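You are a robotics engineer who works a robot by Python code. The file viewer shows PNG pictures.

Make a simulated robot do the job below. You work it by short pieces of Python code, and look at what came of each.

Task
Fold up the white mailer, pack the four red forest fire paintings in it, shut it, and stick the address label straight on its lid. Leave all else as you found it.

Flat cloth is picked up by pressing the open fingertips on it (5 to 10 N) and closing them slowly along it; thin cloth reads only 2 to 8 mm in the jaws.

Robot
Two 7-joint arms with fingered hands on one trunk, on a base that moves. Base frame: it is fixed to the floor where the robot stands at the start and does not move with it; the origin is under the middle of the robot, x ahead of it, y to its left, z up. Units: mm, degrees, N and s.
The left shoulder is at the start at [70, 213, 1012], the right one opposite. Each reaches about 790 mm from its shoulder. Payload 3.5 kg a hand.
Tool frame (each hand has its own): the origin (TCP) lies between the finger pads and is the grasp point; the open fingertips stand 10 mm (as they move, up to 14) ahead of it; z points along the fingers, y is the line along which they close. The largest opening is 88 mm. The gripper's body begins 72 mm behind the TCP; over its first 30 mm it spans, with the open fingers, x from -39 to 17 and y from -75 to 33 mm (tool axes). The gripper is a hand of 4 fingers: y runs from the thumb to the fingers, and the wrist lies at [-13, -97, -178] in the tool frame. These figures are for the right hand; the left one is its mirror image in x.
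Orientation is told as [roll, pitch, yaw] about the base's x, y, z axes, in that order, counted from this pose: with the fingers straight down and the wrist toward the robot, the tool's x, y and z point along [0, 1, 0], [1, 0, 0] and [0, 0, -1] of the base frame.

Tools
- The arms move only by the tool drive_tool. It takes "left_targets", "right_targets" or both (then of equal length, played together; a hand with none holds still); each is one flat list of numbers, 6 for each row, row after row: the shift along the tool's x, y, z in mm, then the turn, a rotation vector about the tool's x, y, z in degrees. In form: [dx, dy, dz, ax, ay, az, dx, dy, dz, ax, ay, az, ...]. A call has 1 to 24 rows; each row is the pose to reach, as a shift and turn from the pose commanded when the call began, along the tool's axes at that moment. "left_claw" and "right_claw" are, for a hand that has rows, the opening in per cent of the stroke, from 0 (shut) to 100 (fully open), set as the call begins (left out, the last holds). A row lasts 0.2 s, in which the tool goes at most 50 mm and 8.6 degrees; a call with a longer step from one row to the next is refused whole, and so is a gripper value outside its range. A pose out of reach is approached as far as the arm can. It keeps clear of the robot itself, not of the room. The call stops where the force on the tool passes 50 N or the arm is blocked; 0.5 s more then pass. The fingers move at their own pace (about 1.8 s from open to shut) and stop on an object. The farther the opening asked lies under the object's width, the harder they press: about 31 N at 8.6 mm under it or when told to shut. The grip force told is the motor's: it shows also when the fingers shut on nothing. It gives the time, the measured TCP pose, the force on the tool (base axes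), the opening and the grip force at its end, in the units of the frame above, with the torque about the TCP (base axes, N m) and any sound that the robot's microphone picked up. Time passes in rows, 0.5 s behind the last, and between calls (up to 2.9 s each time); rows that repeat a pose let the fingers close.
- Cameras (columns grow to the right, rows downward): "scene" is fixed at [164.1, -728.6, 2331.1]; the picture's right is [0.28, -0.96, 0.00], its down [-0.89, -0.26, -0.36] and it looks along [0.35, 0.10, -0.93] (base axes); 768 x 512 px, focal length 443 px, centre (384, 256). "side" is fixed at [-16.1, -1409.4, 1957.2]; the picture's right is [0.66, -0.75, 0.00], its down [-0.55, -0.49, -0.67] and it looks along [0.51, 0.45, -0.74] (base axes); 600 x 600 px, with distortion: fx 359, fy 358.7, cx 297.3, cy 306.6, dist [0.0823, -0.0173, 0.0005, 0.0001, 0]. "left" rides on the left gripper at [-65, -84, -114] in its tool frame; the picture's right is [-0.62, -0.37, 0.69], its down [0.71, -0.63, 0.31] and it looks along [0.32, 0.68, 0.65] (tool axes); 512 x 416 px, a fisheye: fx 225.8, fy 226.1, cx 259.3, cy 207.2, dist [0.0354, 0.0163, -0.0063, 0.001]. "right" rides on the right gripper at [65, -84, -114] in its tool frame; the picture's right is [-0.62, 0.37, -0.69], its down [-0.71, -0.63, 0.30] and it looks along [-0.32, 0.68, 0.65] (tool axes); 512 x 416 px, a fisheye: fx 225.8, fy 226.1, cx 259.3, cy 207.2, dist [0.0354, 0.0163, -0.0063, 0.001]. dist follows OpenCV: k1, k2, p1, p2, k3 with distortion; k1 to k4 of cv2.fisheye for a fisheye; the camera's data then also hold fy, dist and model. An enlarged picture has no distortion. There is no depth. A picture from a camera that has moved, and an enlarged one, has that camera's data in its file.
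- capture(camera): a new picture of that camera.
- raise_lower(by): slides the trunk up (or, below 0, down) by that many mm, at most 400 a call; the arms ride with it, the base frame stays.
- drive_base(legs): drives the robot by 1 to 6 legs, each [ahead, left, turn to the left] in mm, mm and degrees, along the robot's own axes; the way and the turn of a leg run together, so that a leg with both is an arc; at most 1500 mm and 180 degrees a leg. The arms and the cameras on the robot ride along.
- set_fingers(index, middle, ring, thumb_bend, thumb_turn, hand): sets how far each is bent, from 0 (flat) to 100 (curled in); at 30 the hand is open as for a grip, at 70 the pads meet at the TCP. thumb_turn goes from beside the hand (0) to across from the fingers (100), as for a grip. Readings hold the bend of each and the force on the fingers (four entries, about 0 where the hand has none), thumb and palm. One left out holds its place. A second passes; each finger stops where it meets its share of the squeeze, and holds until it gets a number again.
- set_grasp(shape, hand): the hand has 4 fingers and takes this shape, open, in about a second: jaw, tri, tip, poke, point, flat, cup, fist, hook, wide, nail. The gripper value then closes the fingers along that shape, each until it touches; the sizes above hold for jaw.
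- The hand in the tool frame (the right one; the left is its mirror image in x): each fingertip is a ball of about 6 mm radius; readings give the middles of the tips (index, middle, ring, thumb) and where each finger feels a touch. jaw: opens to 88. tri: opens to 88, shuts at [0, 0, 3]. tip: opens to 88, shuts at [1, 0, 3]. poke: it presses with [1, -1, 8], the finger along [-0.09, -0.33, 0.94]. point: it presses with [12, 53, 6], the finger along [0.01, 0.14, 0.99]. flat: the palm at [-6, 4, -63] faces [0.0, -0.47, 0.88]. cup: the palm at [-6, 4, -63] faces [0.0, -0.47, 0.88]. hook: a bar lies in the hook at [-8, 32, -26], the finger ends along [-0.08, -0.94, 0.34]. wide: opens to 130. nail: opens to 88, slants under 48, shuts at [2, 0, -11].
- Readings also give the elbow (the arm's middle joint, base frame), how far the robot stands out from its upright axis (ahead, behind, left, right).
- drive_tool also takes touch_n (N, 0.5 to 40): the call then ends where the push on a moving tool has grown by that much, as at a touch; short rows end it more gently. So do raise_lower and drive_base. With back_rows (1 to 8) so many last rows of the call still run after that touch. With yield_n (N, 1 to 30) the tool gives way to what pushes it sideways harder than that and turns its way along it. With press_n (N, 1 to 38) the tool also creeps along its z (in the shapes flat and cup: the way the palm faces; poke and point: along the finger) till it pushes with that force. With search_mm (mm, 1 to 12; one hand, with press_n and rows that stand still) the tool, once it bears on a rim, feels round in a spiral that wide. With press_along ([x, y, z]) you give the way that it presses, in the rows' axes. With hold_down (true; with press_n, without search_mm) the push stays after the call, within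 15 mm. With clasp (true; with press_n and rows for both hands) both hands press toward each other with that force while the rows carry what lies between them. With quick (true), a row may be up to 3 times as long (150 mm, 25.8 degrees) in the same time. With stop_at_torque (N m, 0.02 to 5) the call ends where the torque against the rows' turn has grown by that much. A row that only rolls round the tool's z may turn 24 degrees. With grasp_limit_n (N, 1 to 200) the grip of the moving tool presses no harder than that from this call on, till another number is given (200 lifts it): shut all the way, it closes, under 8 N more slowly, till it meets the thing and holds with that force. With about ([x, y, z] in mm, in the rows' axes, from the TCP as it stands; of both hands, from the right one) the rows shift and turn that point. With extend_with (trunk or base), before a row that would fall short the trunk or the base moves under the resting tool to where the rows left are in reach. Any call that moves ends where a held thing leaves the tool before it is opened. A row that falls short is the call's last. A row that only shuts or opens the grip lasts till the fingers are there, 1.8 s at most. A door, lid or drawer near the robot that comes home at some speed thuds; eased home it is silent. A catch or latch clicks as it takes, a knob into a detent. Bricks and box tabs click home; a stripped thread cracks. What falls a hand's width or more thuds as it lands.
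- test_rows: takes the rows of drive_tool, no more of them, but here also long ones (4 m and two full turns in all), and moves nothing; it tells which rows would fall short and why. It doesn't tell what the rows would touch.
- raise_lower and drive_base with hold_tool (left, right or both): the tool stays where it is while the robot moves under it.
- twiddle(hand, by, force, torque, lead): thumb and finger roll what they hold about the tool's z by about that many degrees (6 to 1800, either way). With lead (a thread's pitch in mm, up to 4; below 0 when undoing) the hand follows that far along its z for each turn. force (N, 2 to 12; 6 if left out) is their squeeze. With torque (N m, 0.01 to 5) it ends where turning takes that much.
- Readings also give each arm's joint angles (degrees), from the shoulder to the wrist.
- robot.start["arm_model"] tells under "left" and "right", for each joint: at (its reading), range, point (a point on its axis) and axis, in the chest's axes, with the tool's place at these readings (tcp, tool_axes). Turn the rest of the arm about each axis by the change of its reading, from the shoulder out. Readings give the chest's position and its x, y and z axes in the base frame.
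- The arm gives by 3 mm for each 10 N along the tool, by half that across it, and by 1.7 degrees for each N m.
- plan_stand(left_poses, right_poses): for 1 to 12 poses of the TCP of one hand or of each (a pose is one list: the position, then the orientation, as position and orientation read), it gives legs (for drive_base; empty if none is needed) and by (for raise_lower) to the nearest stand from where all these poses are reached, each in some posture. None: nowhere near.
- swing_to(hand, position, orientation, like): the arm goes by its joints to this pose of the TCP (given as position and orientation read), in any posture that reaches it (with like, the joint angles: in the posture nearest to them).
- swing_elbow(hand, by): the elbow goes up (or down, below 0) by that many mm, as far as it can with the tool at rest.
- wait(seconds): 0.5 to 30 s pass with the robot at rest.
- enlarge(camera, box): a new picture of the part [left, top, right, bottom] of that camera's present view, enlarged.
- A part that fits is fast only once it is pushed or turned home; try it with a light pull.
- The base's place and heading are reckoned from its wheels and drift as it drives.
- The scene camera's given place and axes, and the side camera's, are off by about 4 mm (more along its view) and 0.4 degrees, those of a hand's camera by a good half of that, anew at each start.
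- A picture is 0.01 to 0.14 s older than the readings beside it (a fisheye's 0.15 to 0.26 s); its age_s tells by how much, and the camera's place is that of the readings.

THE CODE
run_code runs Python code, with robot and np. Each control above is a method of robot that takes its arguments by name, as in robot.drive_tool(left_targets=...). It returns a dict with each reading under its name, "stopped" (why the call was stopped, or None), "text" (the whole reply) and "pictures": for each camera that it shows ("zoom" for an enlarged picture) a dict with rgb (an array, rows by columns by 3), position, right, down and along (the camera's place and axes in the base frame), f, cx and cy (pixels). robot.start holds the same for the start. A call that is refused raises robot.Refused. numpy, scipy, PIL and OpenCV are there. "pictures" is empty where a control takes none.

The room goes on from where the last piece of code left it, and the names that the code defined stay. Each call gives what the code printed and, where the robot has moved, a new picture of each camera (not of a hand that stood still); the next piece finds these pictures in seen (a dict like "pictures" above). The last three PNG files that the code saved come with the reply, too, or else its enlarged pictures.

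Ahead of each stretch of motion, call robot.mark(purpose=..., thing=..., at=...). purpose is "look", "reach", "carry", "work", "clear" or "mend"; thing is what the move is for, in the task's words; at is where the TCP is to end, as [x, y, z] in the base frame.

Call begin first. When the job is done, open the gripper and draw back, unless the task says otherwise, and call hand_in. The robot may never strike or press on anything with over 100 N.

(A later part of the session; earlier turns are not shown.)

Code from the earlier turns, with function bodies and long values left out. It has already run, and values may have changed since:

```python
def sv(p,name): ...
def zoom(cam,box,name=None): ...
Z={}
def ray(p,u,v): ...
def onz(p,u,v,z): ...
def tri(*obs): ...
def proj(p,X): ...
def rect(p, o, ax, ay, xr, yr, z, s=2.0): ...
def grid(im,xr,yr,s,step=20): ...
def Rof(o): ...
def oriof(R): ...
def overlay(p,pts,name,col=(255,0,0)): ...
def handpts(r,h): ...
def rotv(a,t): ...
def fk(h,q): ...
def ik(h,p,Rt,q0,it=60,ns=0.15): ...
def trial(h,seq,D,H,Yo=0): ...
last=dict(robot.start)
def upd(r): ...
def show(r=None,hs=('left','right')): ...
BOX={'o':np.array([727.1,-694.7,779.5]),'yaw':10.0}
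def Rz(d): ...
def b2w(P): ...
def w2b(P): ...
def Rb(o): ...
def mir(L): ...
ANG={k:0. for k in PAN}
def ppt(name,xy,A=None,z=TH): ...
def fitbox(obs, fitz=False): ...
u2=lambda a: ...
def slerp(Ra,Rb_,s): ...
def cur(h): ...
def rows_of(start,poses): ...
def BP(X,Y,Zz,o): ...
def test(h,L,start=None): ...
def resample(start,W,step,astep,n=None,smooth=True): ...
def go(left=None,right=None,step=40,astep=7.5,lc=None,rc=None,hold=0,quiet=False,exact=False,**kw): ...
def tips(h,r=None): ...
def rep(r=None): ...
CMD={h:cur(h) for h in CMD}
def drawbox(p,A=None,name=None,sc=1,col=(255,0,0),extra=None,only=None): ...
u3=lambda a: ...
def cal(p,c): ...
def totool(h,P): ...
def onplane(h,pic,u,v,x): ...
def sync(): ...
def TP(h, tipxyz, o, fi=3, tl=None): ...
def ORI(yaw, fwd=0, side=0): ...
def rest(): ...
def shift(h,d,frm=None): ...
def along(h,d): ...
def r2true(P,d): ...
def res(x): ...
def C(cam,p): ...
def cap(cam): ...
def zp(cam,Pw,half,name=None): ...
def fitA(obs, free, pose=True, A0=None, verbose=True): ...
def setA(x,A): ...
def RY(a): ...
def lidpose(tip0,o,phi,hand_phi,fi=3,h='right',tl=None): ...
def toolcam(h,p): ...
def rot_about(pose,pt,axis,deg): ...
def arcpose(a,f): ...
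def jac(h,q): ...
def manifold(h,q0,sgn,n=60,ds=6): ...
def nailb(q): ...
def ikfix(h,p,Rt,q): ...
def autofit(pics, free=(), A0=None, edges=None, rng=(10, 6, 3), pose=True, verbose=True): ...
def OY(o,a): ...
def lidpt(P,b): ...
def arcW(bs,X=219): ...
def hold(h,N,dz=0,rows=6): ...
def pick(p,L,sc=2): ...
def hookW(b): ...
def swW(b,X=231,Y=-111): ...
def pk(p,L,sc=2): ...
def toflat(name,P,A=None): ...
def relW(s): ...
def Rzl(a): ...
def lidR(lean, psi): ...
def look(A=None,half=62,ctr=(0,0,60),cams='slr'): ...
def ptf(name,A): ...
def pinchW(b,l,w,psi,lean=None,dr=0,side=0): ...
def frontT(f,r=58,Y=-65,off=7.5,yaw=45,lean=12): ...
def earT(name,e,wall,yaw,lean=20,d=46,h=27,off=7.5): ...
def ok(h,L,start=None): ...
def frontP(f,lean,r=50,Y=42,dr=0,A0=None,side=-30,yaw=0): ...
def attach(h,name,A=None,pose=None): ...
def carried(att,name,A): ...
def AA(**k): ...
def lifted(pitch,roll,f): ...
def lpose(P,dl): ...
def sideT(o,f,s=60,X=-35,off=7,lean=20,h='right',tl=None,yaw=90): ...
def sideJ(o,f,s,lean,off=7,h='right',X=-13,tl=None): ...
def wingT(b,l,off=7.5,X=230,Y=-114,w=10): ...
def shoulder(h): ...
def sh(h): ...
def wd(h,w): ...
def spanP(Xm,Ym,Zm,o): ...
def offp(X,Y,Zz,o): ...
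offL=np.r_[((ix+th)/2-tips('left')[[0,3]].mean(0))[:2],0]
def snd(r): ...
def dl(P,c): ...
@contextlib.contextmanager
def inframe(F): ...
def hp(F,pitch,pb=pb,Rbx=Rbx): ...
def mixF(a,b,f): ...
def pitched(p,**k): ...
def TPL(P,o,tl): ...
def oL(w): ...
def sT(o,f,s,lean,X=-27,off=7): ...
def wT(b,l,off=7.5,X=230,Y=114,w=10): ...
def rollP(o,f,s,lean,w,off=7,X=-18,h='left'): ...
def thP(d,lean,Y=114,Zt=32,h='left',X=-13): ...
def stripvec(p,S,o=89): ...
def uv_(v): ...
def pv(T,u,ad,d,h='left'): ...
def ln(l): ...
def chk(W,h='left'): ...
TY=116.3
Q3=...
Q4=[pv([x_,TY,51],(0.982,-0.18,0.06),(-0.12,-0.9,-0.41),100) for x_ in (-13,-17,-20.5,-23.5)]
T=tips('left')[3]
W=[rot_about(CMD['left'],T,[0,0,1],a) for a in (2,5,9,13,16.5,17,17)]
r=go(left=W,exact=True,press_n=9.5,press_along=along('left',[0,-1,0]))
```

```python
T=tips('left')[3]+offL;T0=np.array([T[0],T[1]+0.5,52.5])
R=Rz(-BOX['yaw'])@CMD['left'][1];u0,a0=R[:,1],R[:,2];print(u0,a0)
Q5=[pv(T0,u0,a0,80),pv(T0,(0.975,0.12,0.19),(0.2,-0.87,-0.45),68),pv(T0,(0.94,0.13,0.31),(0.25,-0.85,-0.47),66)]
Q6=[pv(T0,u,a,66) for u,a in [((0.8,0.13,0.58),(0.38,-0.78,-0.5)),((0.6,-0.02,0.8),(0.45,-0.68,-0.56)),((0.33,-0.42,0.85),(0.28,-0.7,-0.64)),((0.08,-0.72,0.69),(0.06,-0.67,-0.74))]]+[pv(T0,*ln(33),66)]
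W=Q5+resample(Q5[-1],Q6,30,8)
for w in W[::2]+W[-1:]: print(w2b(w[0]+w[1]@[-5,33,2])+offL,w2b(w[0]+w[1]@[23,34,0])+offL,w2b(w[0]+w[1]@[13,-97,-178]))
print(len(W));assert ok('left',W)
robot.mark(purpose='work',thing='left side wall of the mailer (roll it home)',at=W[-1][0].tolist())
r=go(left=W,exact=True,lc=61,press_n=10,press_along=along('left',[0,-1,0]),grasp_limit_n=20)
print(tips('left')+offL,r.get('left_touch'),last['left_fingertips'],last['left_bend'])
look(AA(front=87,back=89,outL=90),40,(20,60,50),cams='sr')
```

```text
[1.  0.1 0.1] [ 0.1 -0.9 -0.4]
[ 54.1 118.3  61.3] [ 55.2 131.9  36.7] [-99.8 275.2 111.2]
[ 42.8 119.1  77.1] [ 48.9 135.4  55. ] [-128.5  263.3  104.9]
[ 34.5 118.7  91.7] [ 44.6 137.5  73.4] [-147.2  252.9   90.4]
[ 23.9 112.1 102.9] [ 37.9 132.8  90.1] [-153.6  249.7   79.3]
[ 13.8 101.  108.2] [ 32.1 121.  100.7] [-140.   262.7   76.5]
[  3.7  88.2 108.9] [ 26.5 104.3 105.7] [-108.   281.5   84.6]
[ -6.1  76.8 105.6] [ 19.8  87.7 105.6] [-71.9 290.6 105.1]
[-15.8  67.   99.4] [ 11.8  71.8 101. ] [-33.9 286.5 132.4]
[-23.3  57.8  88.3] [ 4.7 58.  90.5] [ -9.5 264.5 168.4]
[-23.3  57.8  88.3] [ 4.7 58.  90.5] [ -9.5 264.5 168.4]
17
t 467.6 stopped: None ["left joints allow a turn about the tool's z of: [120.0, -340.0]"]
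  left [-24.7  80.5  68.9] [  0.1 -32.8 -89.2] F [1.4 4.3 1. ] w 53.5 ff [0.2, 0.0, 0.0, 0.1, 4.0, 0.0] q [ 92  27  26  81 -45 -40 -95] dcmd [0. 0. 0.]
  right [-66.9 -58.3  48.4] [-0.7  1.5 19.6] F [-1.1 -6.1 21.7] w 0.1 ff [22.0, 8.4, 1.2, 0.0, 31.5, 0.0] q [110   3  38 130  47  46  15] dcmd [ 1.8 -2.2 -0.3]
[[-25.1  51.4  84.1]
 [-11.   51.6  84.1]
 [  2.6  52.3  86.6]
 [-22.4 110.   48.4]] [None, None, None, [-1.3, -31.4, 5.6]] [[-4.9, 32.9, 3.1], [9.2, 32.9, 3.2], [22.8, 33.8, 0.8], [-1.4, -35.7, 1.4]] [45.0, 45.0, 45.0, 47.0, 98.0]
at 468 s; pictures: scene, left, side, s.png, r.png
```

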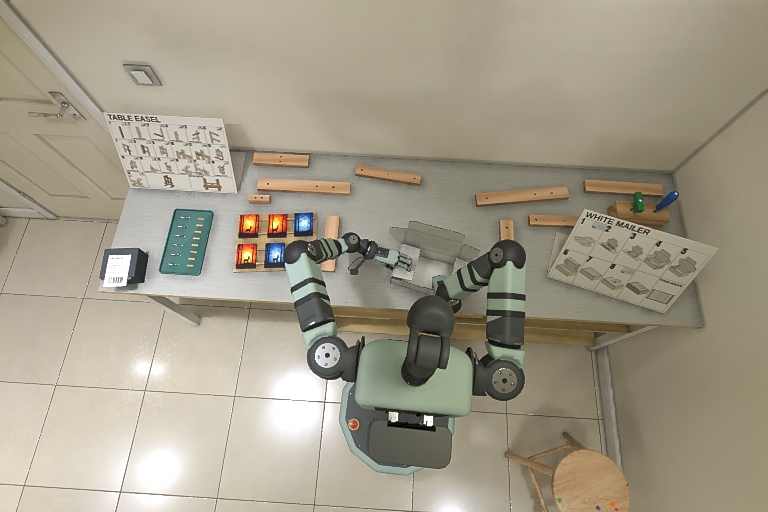

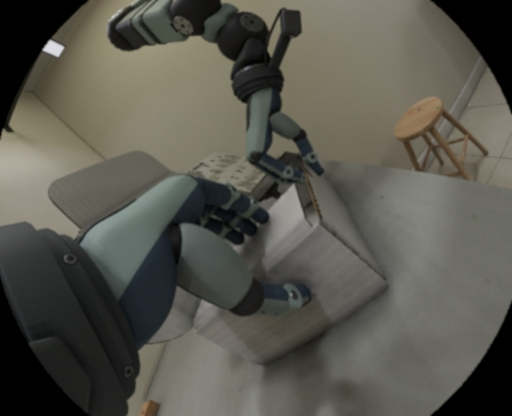

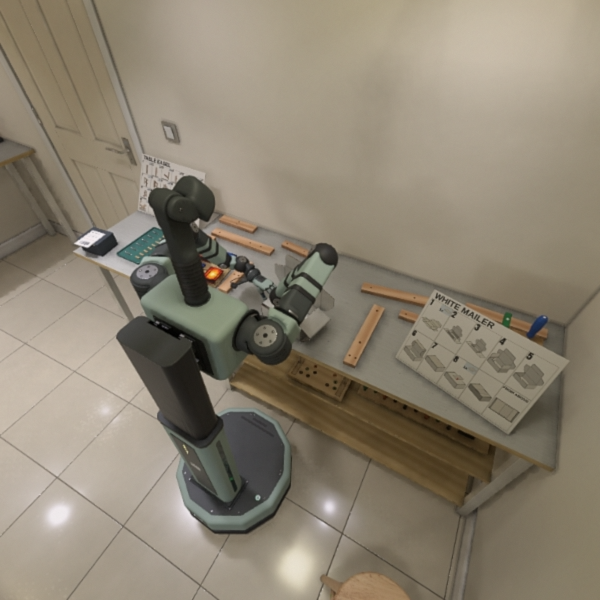

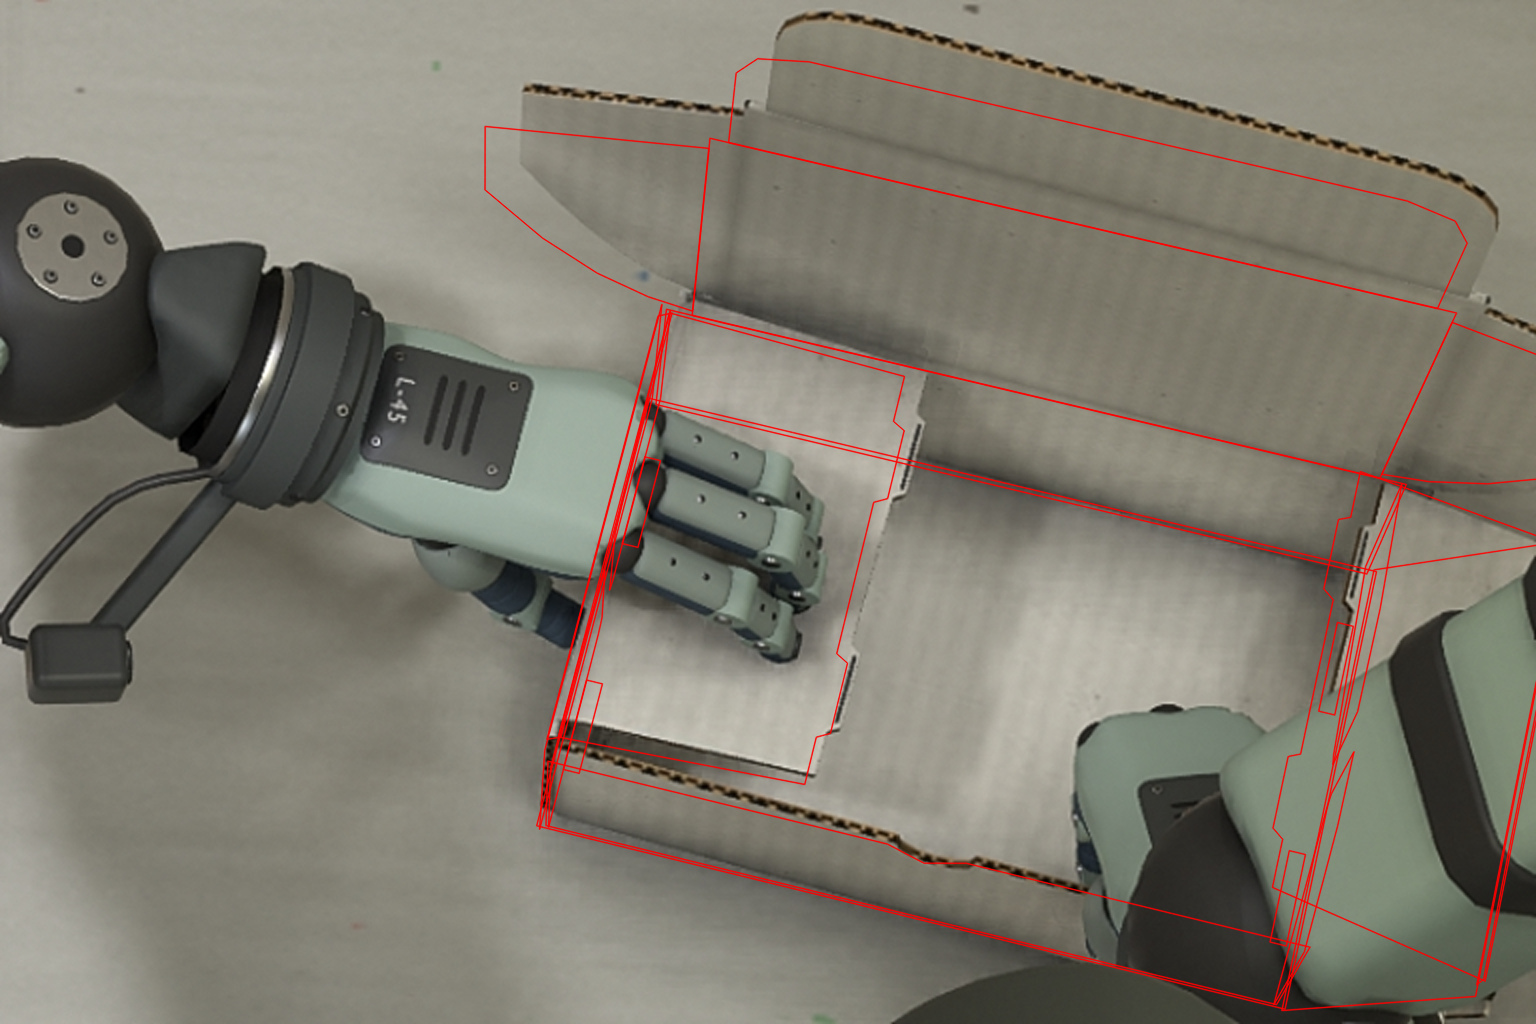

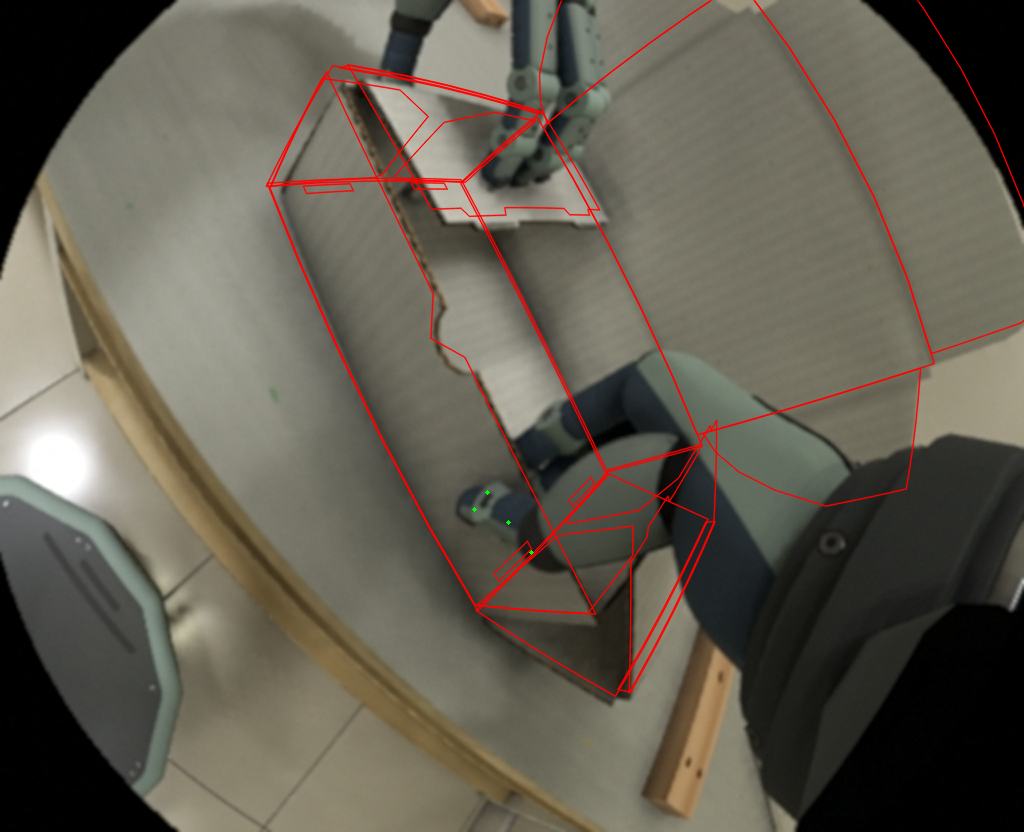

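```python
obs=pk(Z['s'],[(553,744,'front',(-135.5,105)),(523,89,'wingL',(238,157.2)),(1490,299,'lid',(265.7,-97.6)),(746,103,'lid',(265.7,97.6)),(944,862,'front',(-125.2,0)),(545,812,'outL',(-67.5,107.5)),(928,372,'inL',(61.1,251.4)),(814,775,'inL',(-61.1,251.4)),(688,294,'back',(135.5,105))])
x,A=fitA(obs,['front','back','lid'],A0=AA(outL=90,topL=43,inL=46,front=87,back=88))
setA(x,A);rest();rep();print(tips('left')+offL,w2b(onz(Z['s'],563/2,628/2,799.8+50)),w2b(onz(Z['s'],781/2,643/2,799.8+84)))
```

```text
pose [ 717.2 -750.4   -0.7] angles {'front': 86.5, 'back': 88.6, 'lid': 0.9} 
res [ 1.2  0.4 -0.6 -0.2 -1.4  0.1 -0.3 -0.4 -3.8 -0.6  1.3 -0.   0.2  0.2  0.1  0.3  1.5  0.3]
t 467.6 stopped: None ["left joints allow a turn about the tool's z of: [120.0, -340.0]"]
  left [-27.5  82.7  68.7] [  0.4 -32.7 -87.2] F [1.2 4.3 1. ] w 53.5 ff [0.2, 0.0, 0.0, 0.1, 4.0, 0.0] q [ 92  27  26  81 -45 -40 -95] dcmd [0. 0. 0.]
  right [-65.5 -55.2  48.3] [-0.8  1.6 21.6] F [-0.9 -6.1 21.7] w 0.1 ff [22.0, 8.4, 1.2, 0.0, 31.5, 0.0] q [110   3  38 130  47  46  15] dcmd [0. 0. 0.]
[[-26.9  53.4  83.8]
 [-12.8  54.1  83.8]
 [  0.8  55.4  86.4]
 [-26.3 112.2  48.2]] [-30.6 114.2  50. ] [-29.9  54.   84. ]
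at 468 s; pictures: none, as the robot has not moved
```

```python
def cP(d,l,Zt): return pv([-24,0,Zt],*ln(l),d)
dY=w2b(CMD['left'][0])[1]-w2b(cP(66,32.7,48)[0])[1];print(dY,w2b(CMD['left'][0])-w2b(cP(66,32.7,48)[0]))
def cP(d,l,Zt,dY=dY): return pv([-24,dY,Zt],*ln(l),d)
def rel(W,ref): 
    d=w2b(CMD['left'][0])[1]-w2b(ref[0])[1];return [shift('left',[0,d,0],w) for w in W]
pa=lambda: along('left',[0,-1,0])
C1=[cP(66,26.5,47),cP(66,20,45.5)];C2=[cP(57,13,43),cP(48,6,40),cP(45,2,38.5)]
assert ok('left',C1+C2)
r=go(left=C1,exact=True,press_n=8,press_along=pa(),grasp_limit_n=16);print(tips('left')+offL,snd(r))
if not r['stopped']:
    r=go(left=rel(C2,C1[-1]),exact=True,lc=37,press_n=8,press_along=pa());print(tips('left')+offL,snd(r))
look(AA(outL=90,topL=72,inL=73),40,(20,60,50),cams='s');p6=zp('right',b2w([-64,105,68]),12,'c.png')
```

```text
109.7972629158885 [  0.6 109.8   1.3]
t 468.5 stopped: None ["left joints allow a turn about the tool's z of: [110.0, -330.0]"]
  left [-28.1  81.   59.6] [ -0.6 -20.1 -90.1] F [-1.   3.7  3.3] w 51.9 ff [0.7, 0.1, 0.0, 0.1, 4.6, 0.0] q [100  20  19  85 -36 -35 -96] dcmd [0. 0. 0.]
  right [-66.6 -56.7  48.4] [-0.8  1.4 21.6] F [-1.1 -7.4 21.8] w 0.1 ff [22.1, 8.5, 1.2, 0.0, 31.5, 0.0] q [110   3  38 130  47  46  15] dcmd [-1.1 -1.5  0.1]
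[[-28.7  51.3  67.2]
 [-14.6  51.4  67. ]
 [ -1.   54.6  68.3]
 [-25.7 111.3  45.7]] []
t 469.6 stopped: None ["left joints allow a turn about the tool's z of: [100.0, -120.0]"]
  left [-28.9  85.4  39.9] [  0.  -2. -90.] F [0.2 4.4 2.7] w 37.8 ff [1.3, 0.0, 0.0, 0.1, 6.1, 0.1] q [108   8  14  91 -24 -25 -94] dcmd [0. 0. 0.]
  right [-66.6 -56.7  48.4] [-0.7  1.5 21.6] F [-0.9 -6.3 21.9] w 0.1 ff [21.9, 8.4, 1.3, 0.0, 31.6, 0.0] q [110   3  38 130  47  46  15] dcmd [-1.1 -1.5  0.1]
[[-29.4  63.8  37.7]
 [-15.6  62.4  38.4]
 [ -1.5  64.9  39.1]
 [-25.2 111.1  36.7]] []
at 471 s; pictures: scene, left, side, s.png, c.png
```

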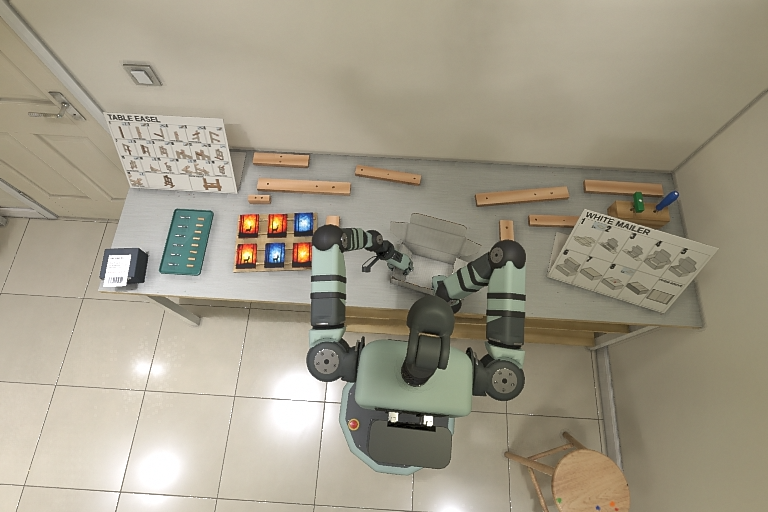

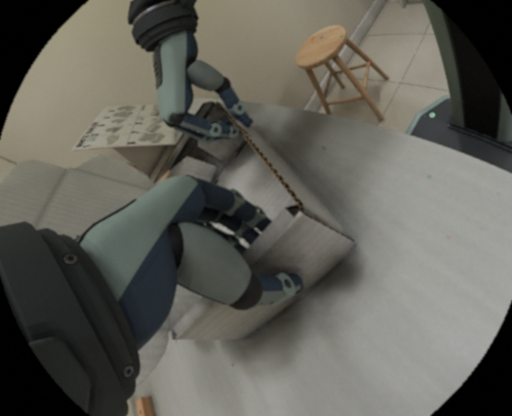

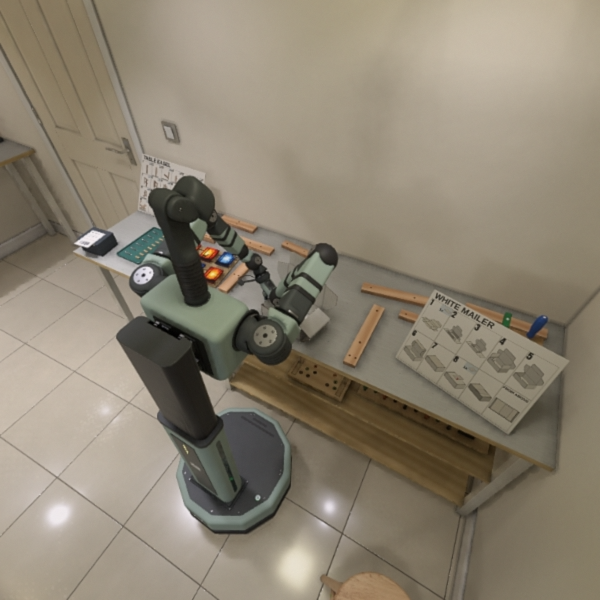

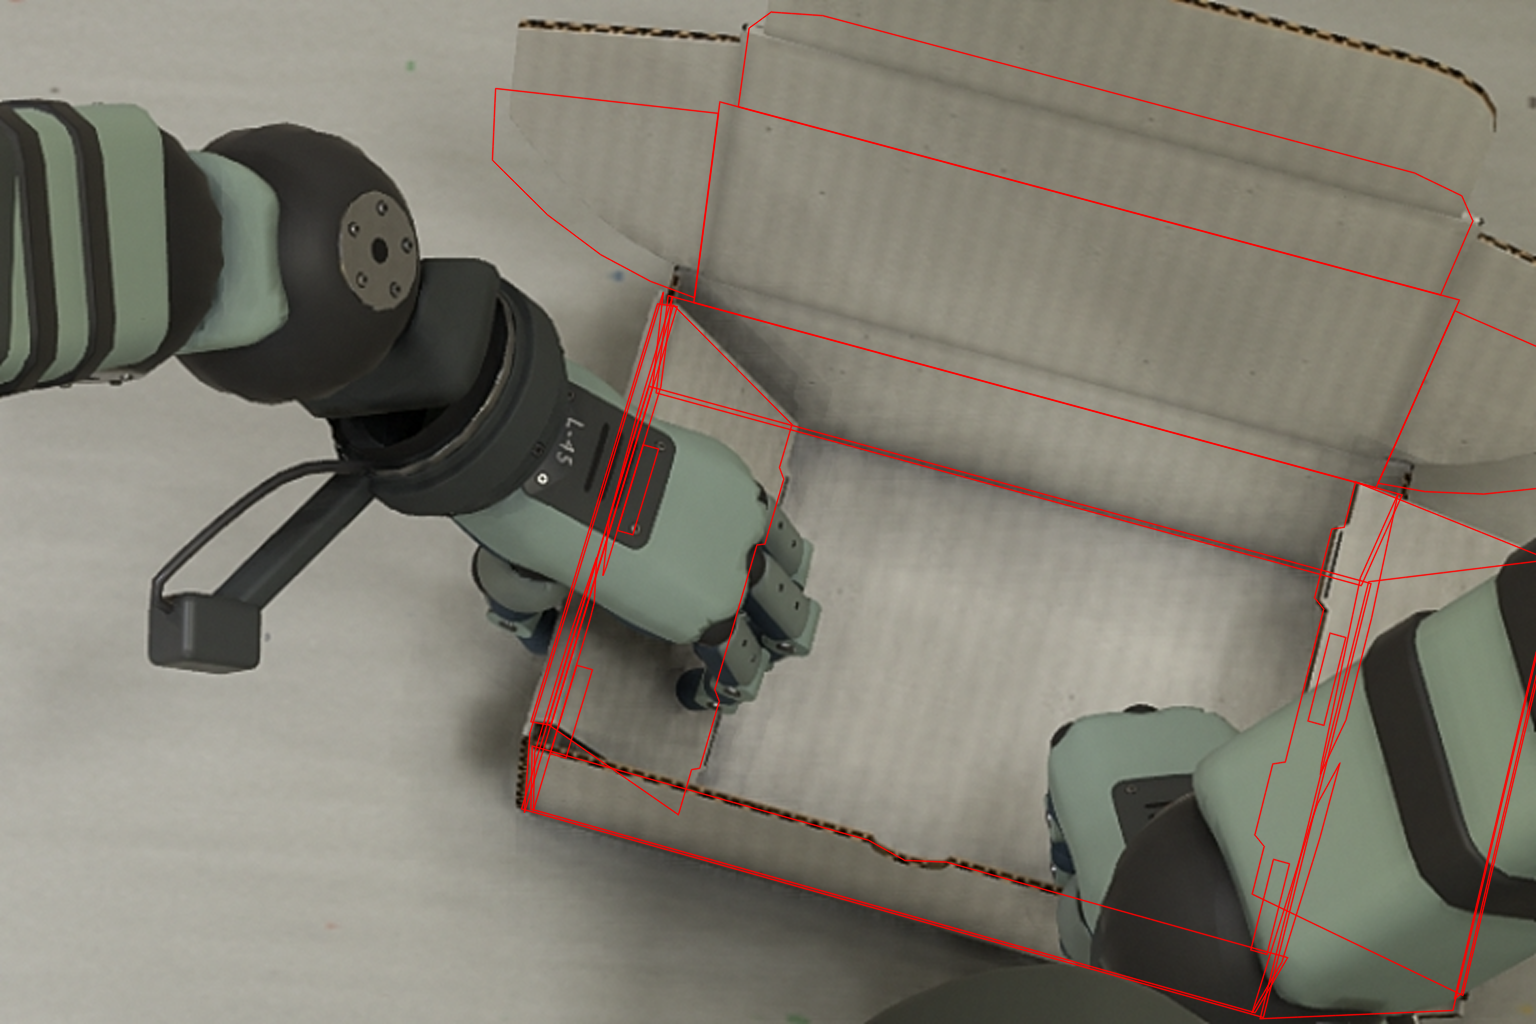

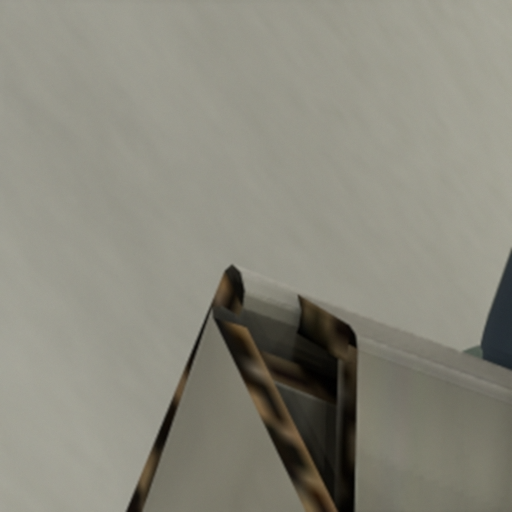

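```python
W=[shift('left',[0,dy,dz],rot_about(CMD['left'],w2b(CMD['left'][0]),[1,0,0],0)) for dy,dz in ((2,-1.5),(6.5,-3),(10,-4),(11.5,-4.5),(12,-4.5),(12,-4.5),(12,-4.5))]
assert ok('left',W)
r=go(left=W,exact=True,lc=0,grasp_limit_n=16);print(tips('left')+offL,snd(r),r.get('left_touch'))
look(AA(outL=90,topL=88,inL=90,back=82),40,(20,60,50),cams='s');p6=zp('right',b2w([-64,105,68]),12,'c.png');p5=zp('right',b2w([-10,102,40]),45,'b.png')
```

```text
t 472.4 stopped: None ["left joints allow a turn about the tool's z of: [100.0, -130.0]"]
  left [-29.1  96.6  37.7] [  0.2  -2.1 -90. ] F [-0.3  1.8  4.5] w 19.8 ff [7.1, 2.9, 1.0, 0.1, 13.2, 0.0] q [108   9  13  91 -25 -26 -95] dcmd [-0.1 -0.8  2.3]
  right [-66.8 -56.7  48.4] [-0.7  1.5 21.5] F [-1.1 -4.8 21.9] w 0.1 ff [21.8, 8.4, 1.1, 0.0, 31.6, 0.0] q [110   3  38 130  47  46  15] dcmd [-1.3 -1.5  0.1]
[[-30.   83.8  36.2]
 [-15.8  82.9  36.3]
 [ -1.8  83.1  37.7]
 [-25.3 111.   35.1]] [] [[-5.8, 9.6, 3.1], [8.7, 10.2, 2.5], [22.8, 9.2, 0.8], [0.3, -10.4, 2.2]]
at 472 s; pictures: scene, left, side, s.png, c.png, b.png
```

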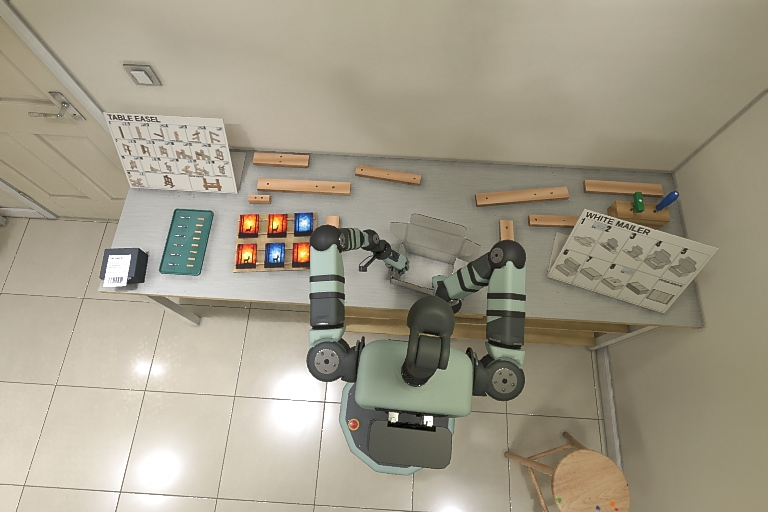

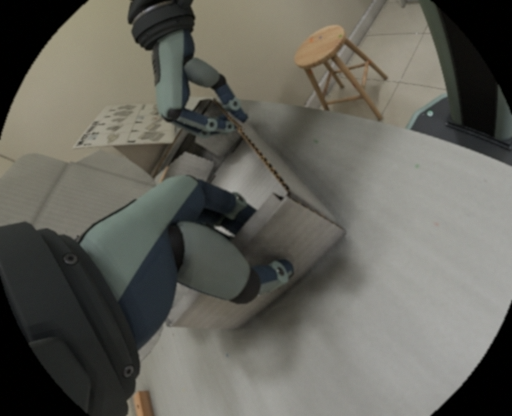

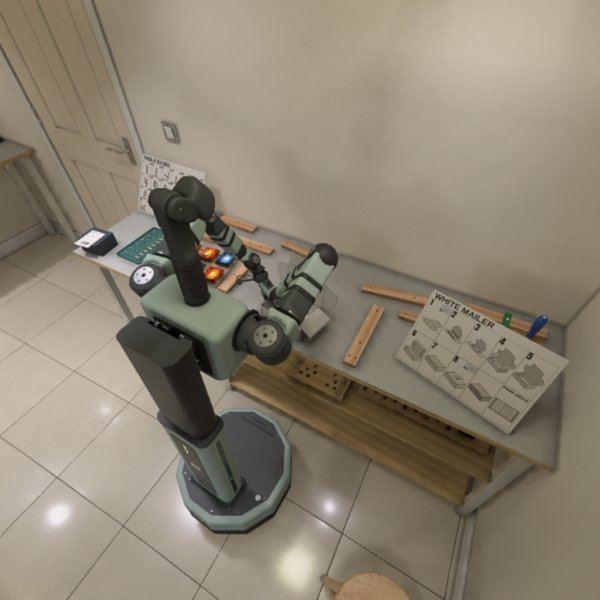

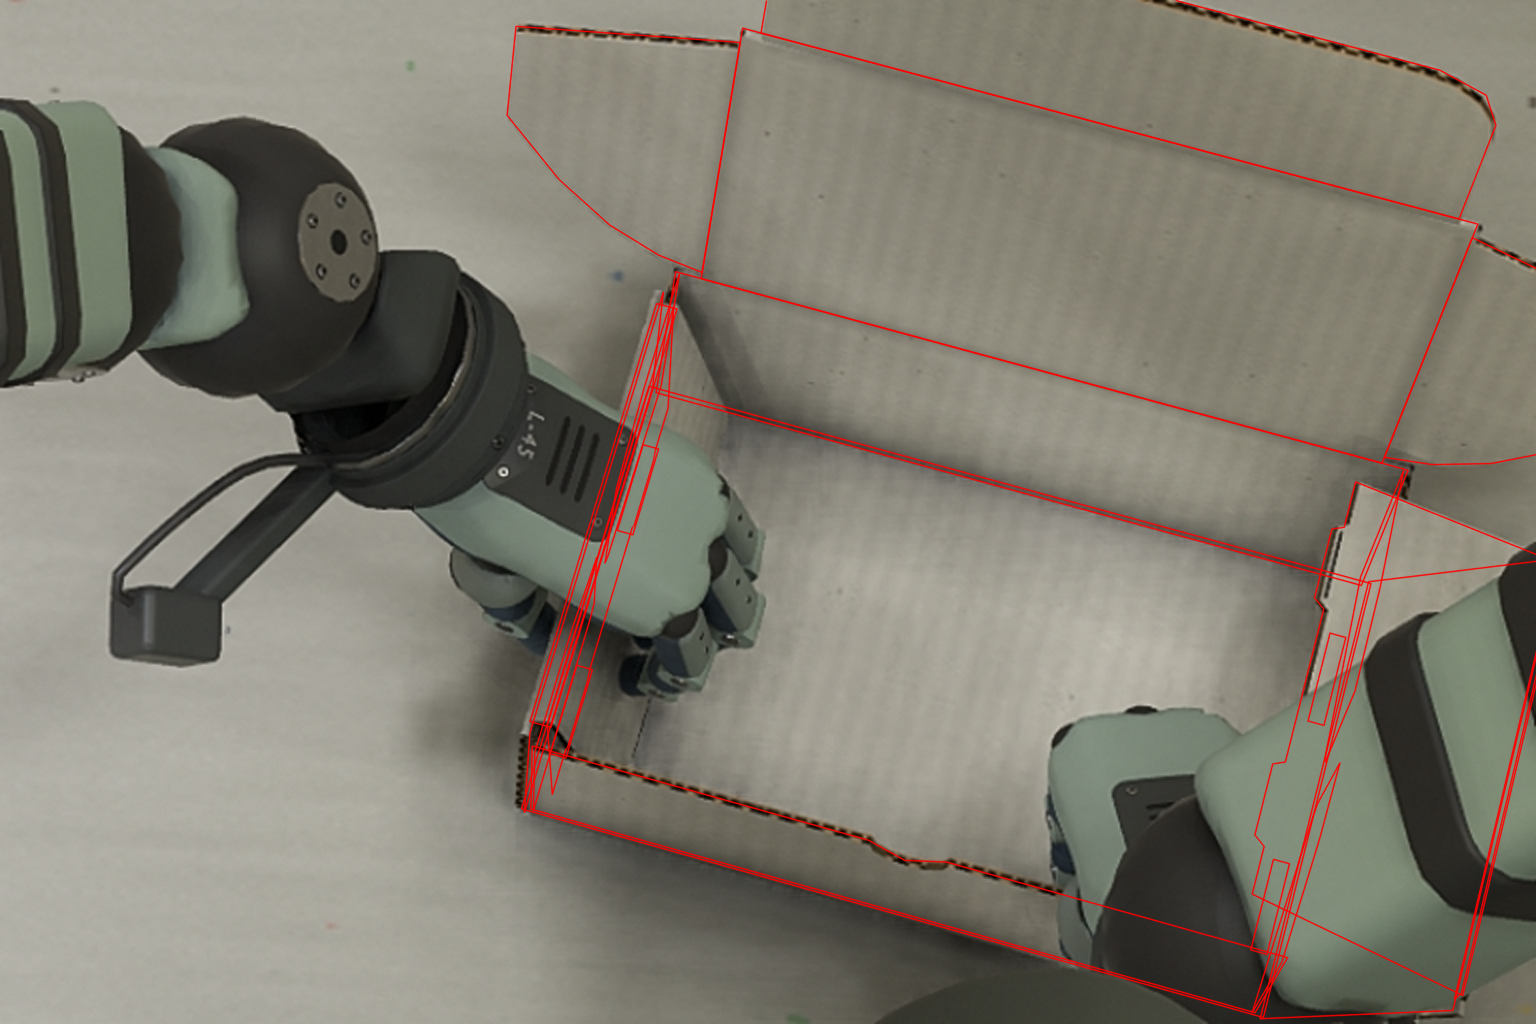

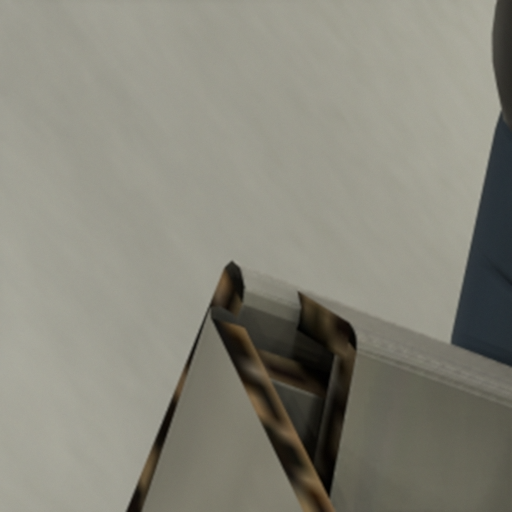

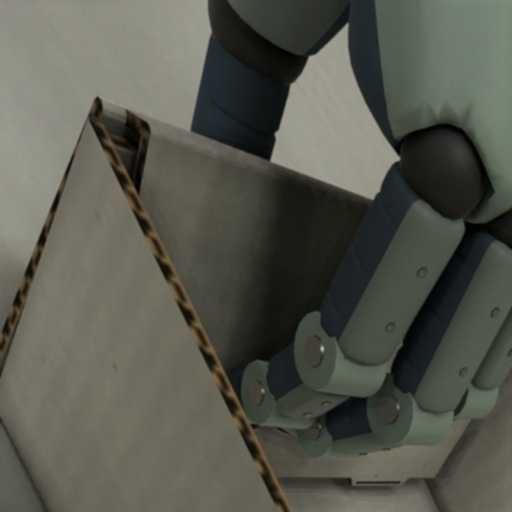

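```python
W=[shift('left',[0,dy,0]) for dy in (-0.5,0,0.5,1,1.5,1.5,1.5)]
r=go(left=W,exact=True,lc=0,grasp_limit_n=200);print(tips('left')+offL,snd(r),r.get('left_touch'))
p1=zp('scene',b2w([0,90,35]),24,'a.png');p6=zp('right',b2w([-64,105,68]),12,'c.png');p5=zp('right',b2w([-10,102,40]),45,'b.png')
```

```text
t 473.9 stopped: None ["left joints allow a turn about the tool's z of: [100.0, -130.0]"]
  left [-30.3  97.2  37. ] [  0.2  -2.1 -90.2] F [-0.2  1.9  5.4] w 15.1 ff [14.7, 7.5, 2.0, 0.0, 26.8, 0.0] q [108  10  13  91 -25 -26 -95] dcmd [-1.4 -1.7  1.6]
  right [-67.1 -56.7  48.3] [-0.7  1.5 21.6] F [-1.9 -5.1 22.6] w 0.1 ff [21.6, 8.7, 1.1, 0.0, 31.7, 0.0] q [110   3  38 130  47  46  15] dcmd [-1.6 -1.5  0. ]
[[-29.7  86.5  34.9]
 [-15.9  85.3  35.5]
 [ -4.2  85.8  38.3]
 [-26.4 110.5  35.4]] [] [[-4.5, 9.2, 3.7], [9.9, 8.8, 2.8], [22.5, 7.8, -0.2], [0.5, -10.2, 0.0]]
at 474 s; pictures: scene, left, side, a.png, c.png, b.png
```

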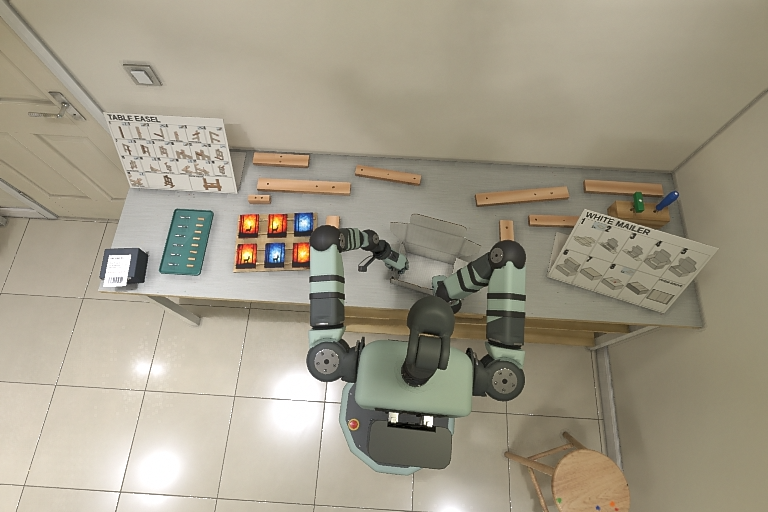

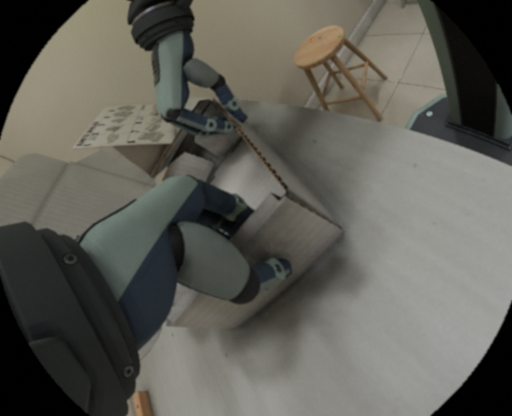

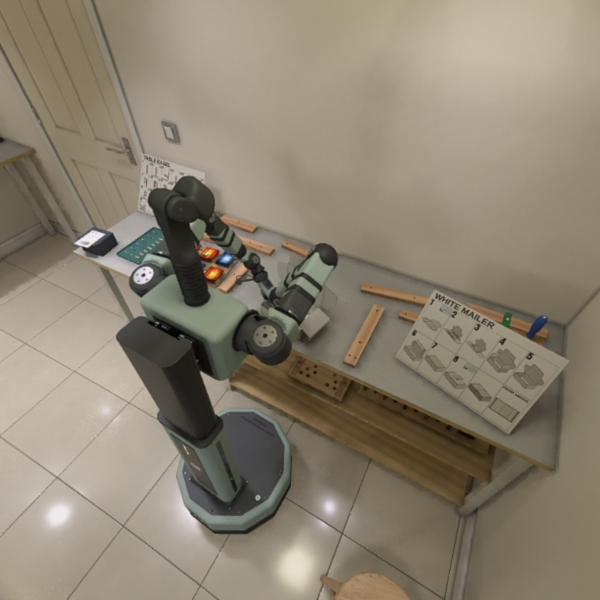

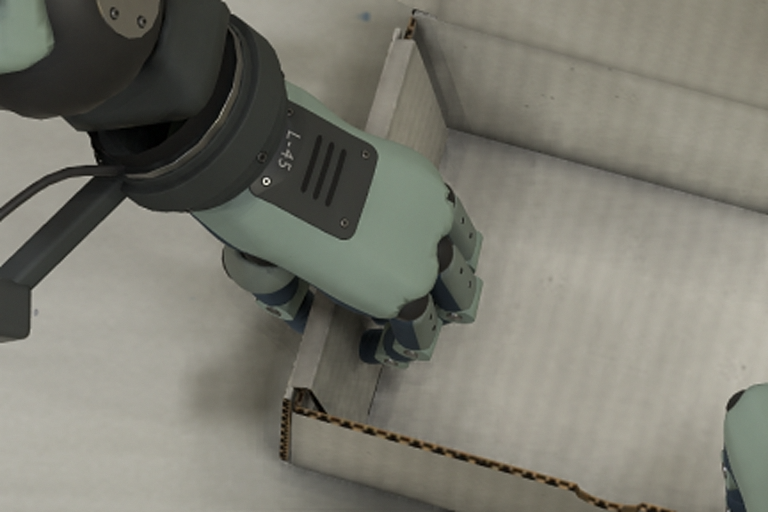

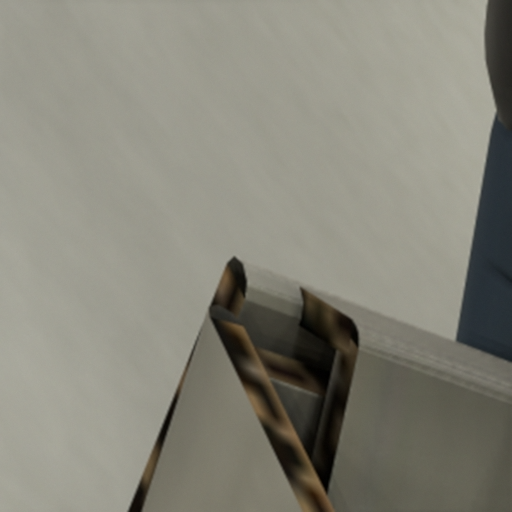

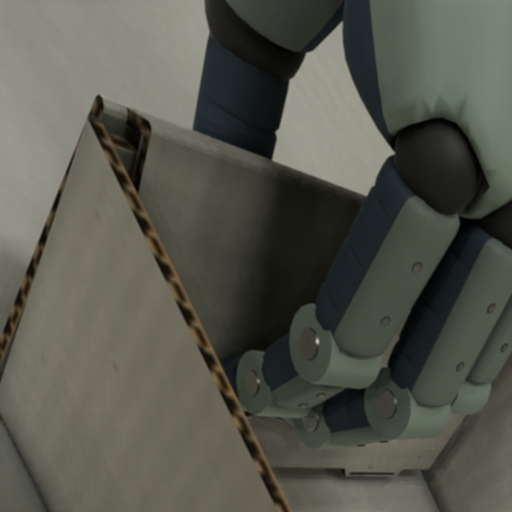

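```python
import linecache, inspect
rest();rep(last);print(ANG,BOX)
look()
```

```text
t 473.9 stopped: None ["left joints allow a turn about the tool's z of: [100.0, -130.0]"]
  left [-29.6  97.2  37.1] [  0.4  -2.2 -90.1] F [-0.2  1.9  5.4] w 15.1 ff [14.7, 7.5, 2.0, 0.0, 26.8, 0.0] q [108  10  13  91 -25 -26 -95] dcmd [0. 0. 0.]
  right [-65.9 -55.1  48.2] [-0.7  1.5 21.6] F [-1.9 -5.1 22.6] w 0.1 ff [21.6, 8.7, 1.1, 0.0, 31.7, 0.0] q [110   3  38 130  47  46  15] dcmd [0. 0. 0.]
{'bottom': 0.0, 'front': np.float64(86.46802219656999), 'back': np.float64(88.56386489199217), 'lid': np.float64(0.8668103445238163), 'tuck': 0, 'feL': 90, 'beL': 90, 'wingL': 0, 'outL': 90, 'topL': 43, 'inL': 46, 'feR': np.float64(87.12570200373496), 'beR': np.float64(88.08499553925978), 'wingR': np.float64(0.017636036348341516), 'outR': np.float64(49.95998709455681), 'topR': 32, 'inR': np.float64(75.74375655297712), 'roll': 0, 'pitch': 0, 'dz': 0} {'o': array([ 717.2, -750.4,  799.8]), 'yaw': -0.7402862357788844}
at 474 s; pictures: s.png, l.png, r.png
```

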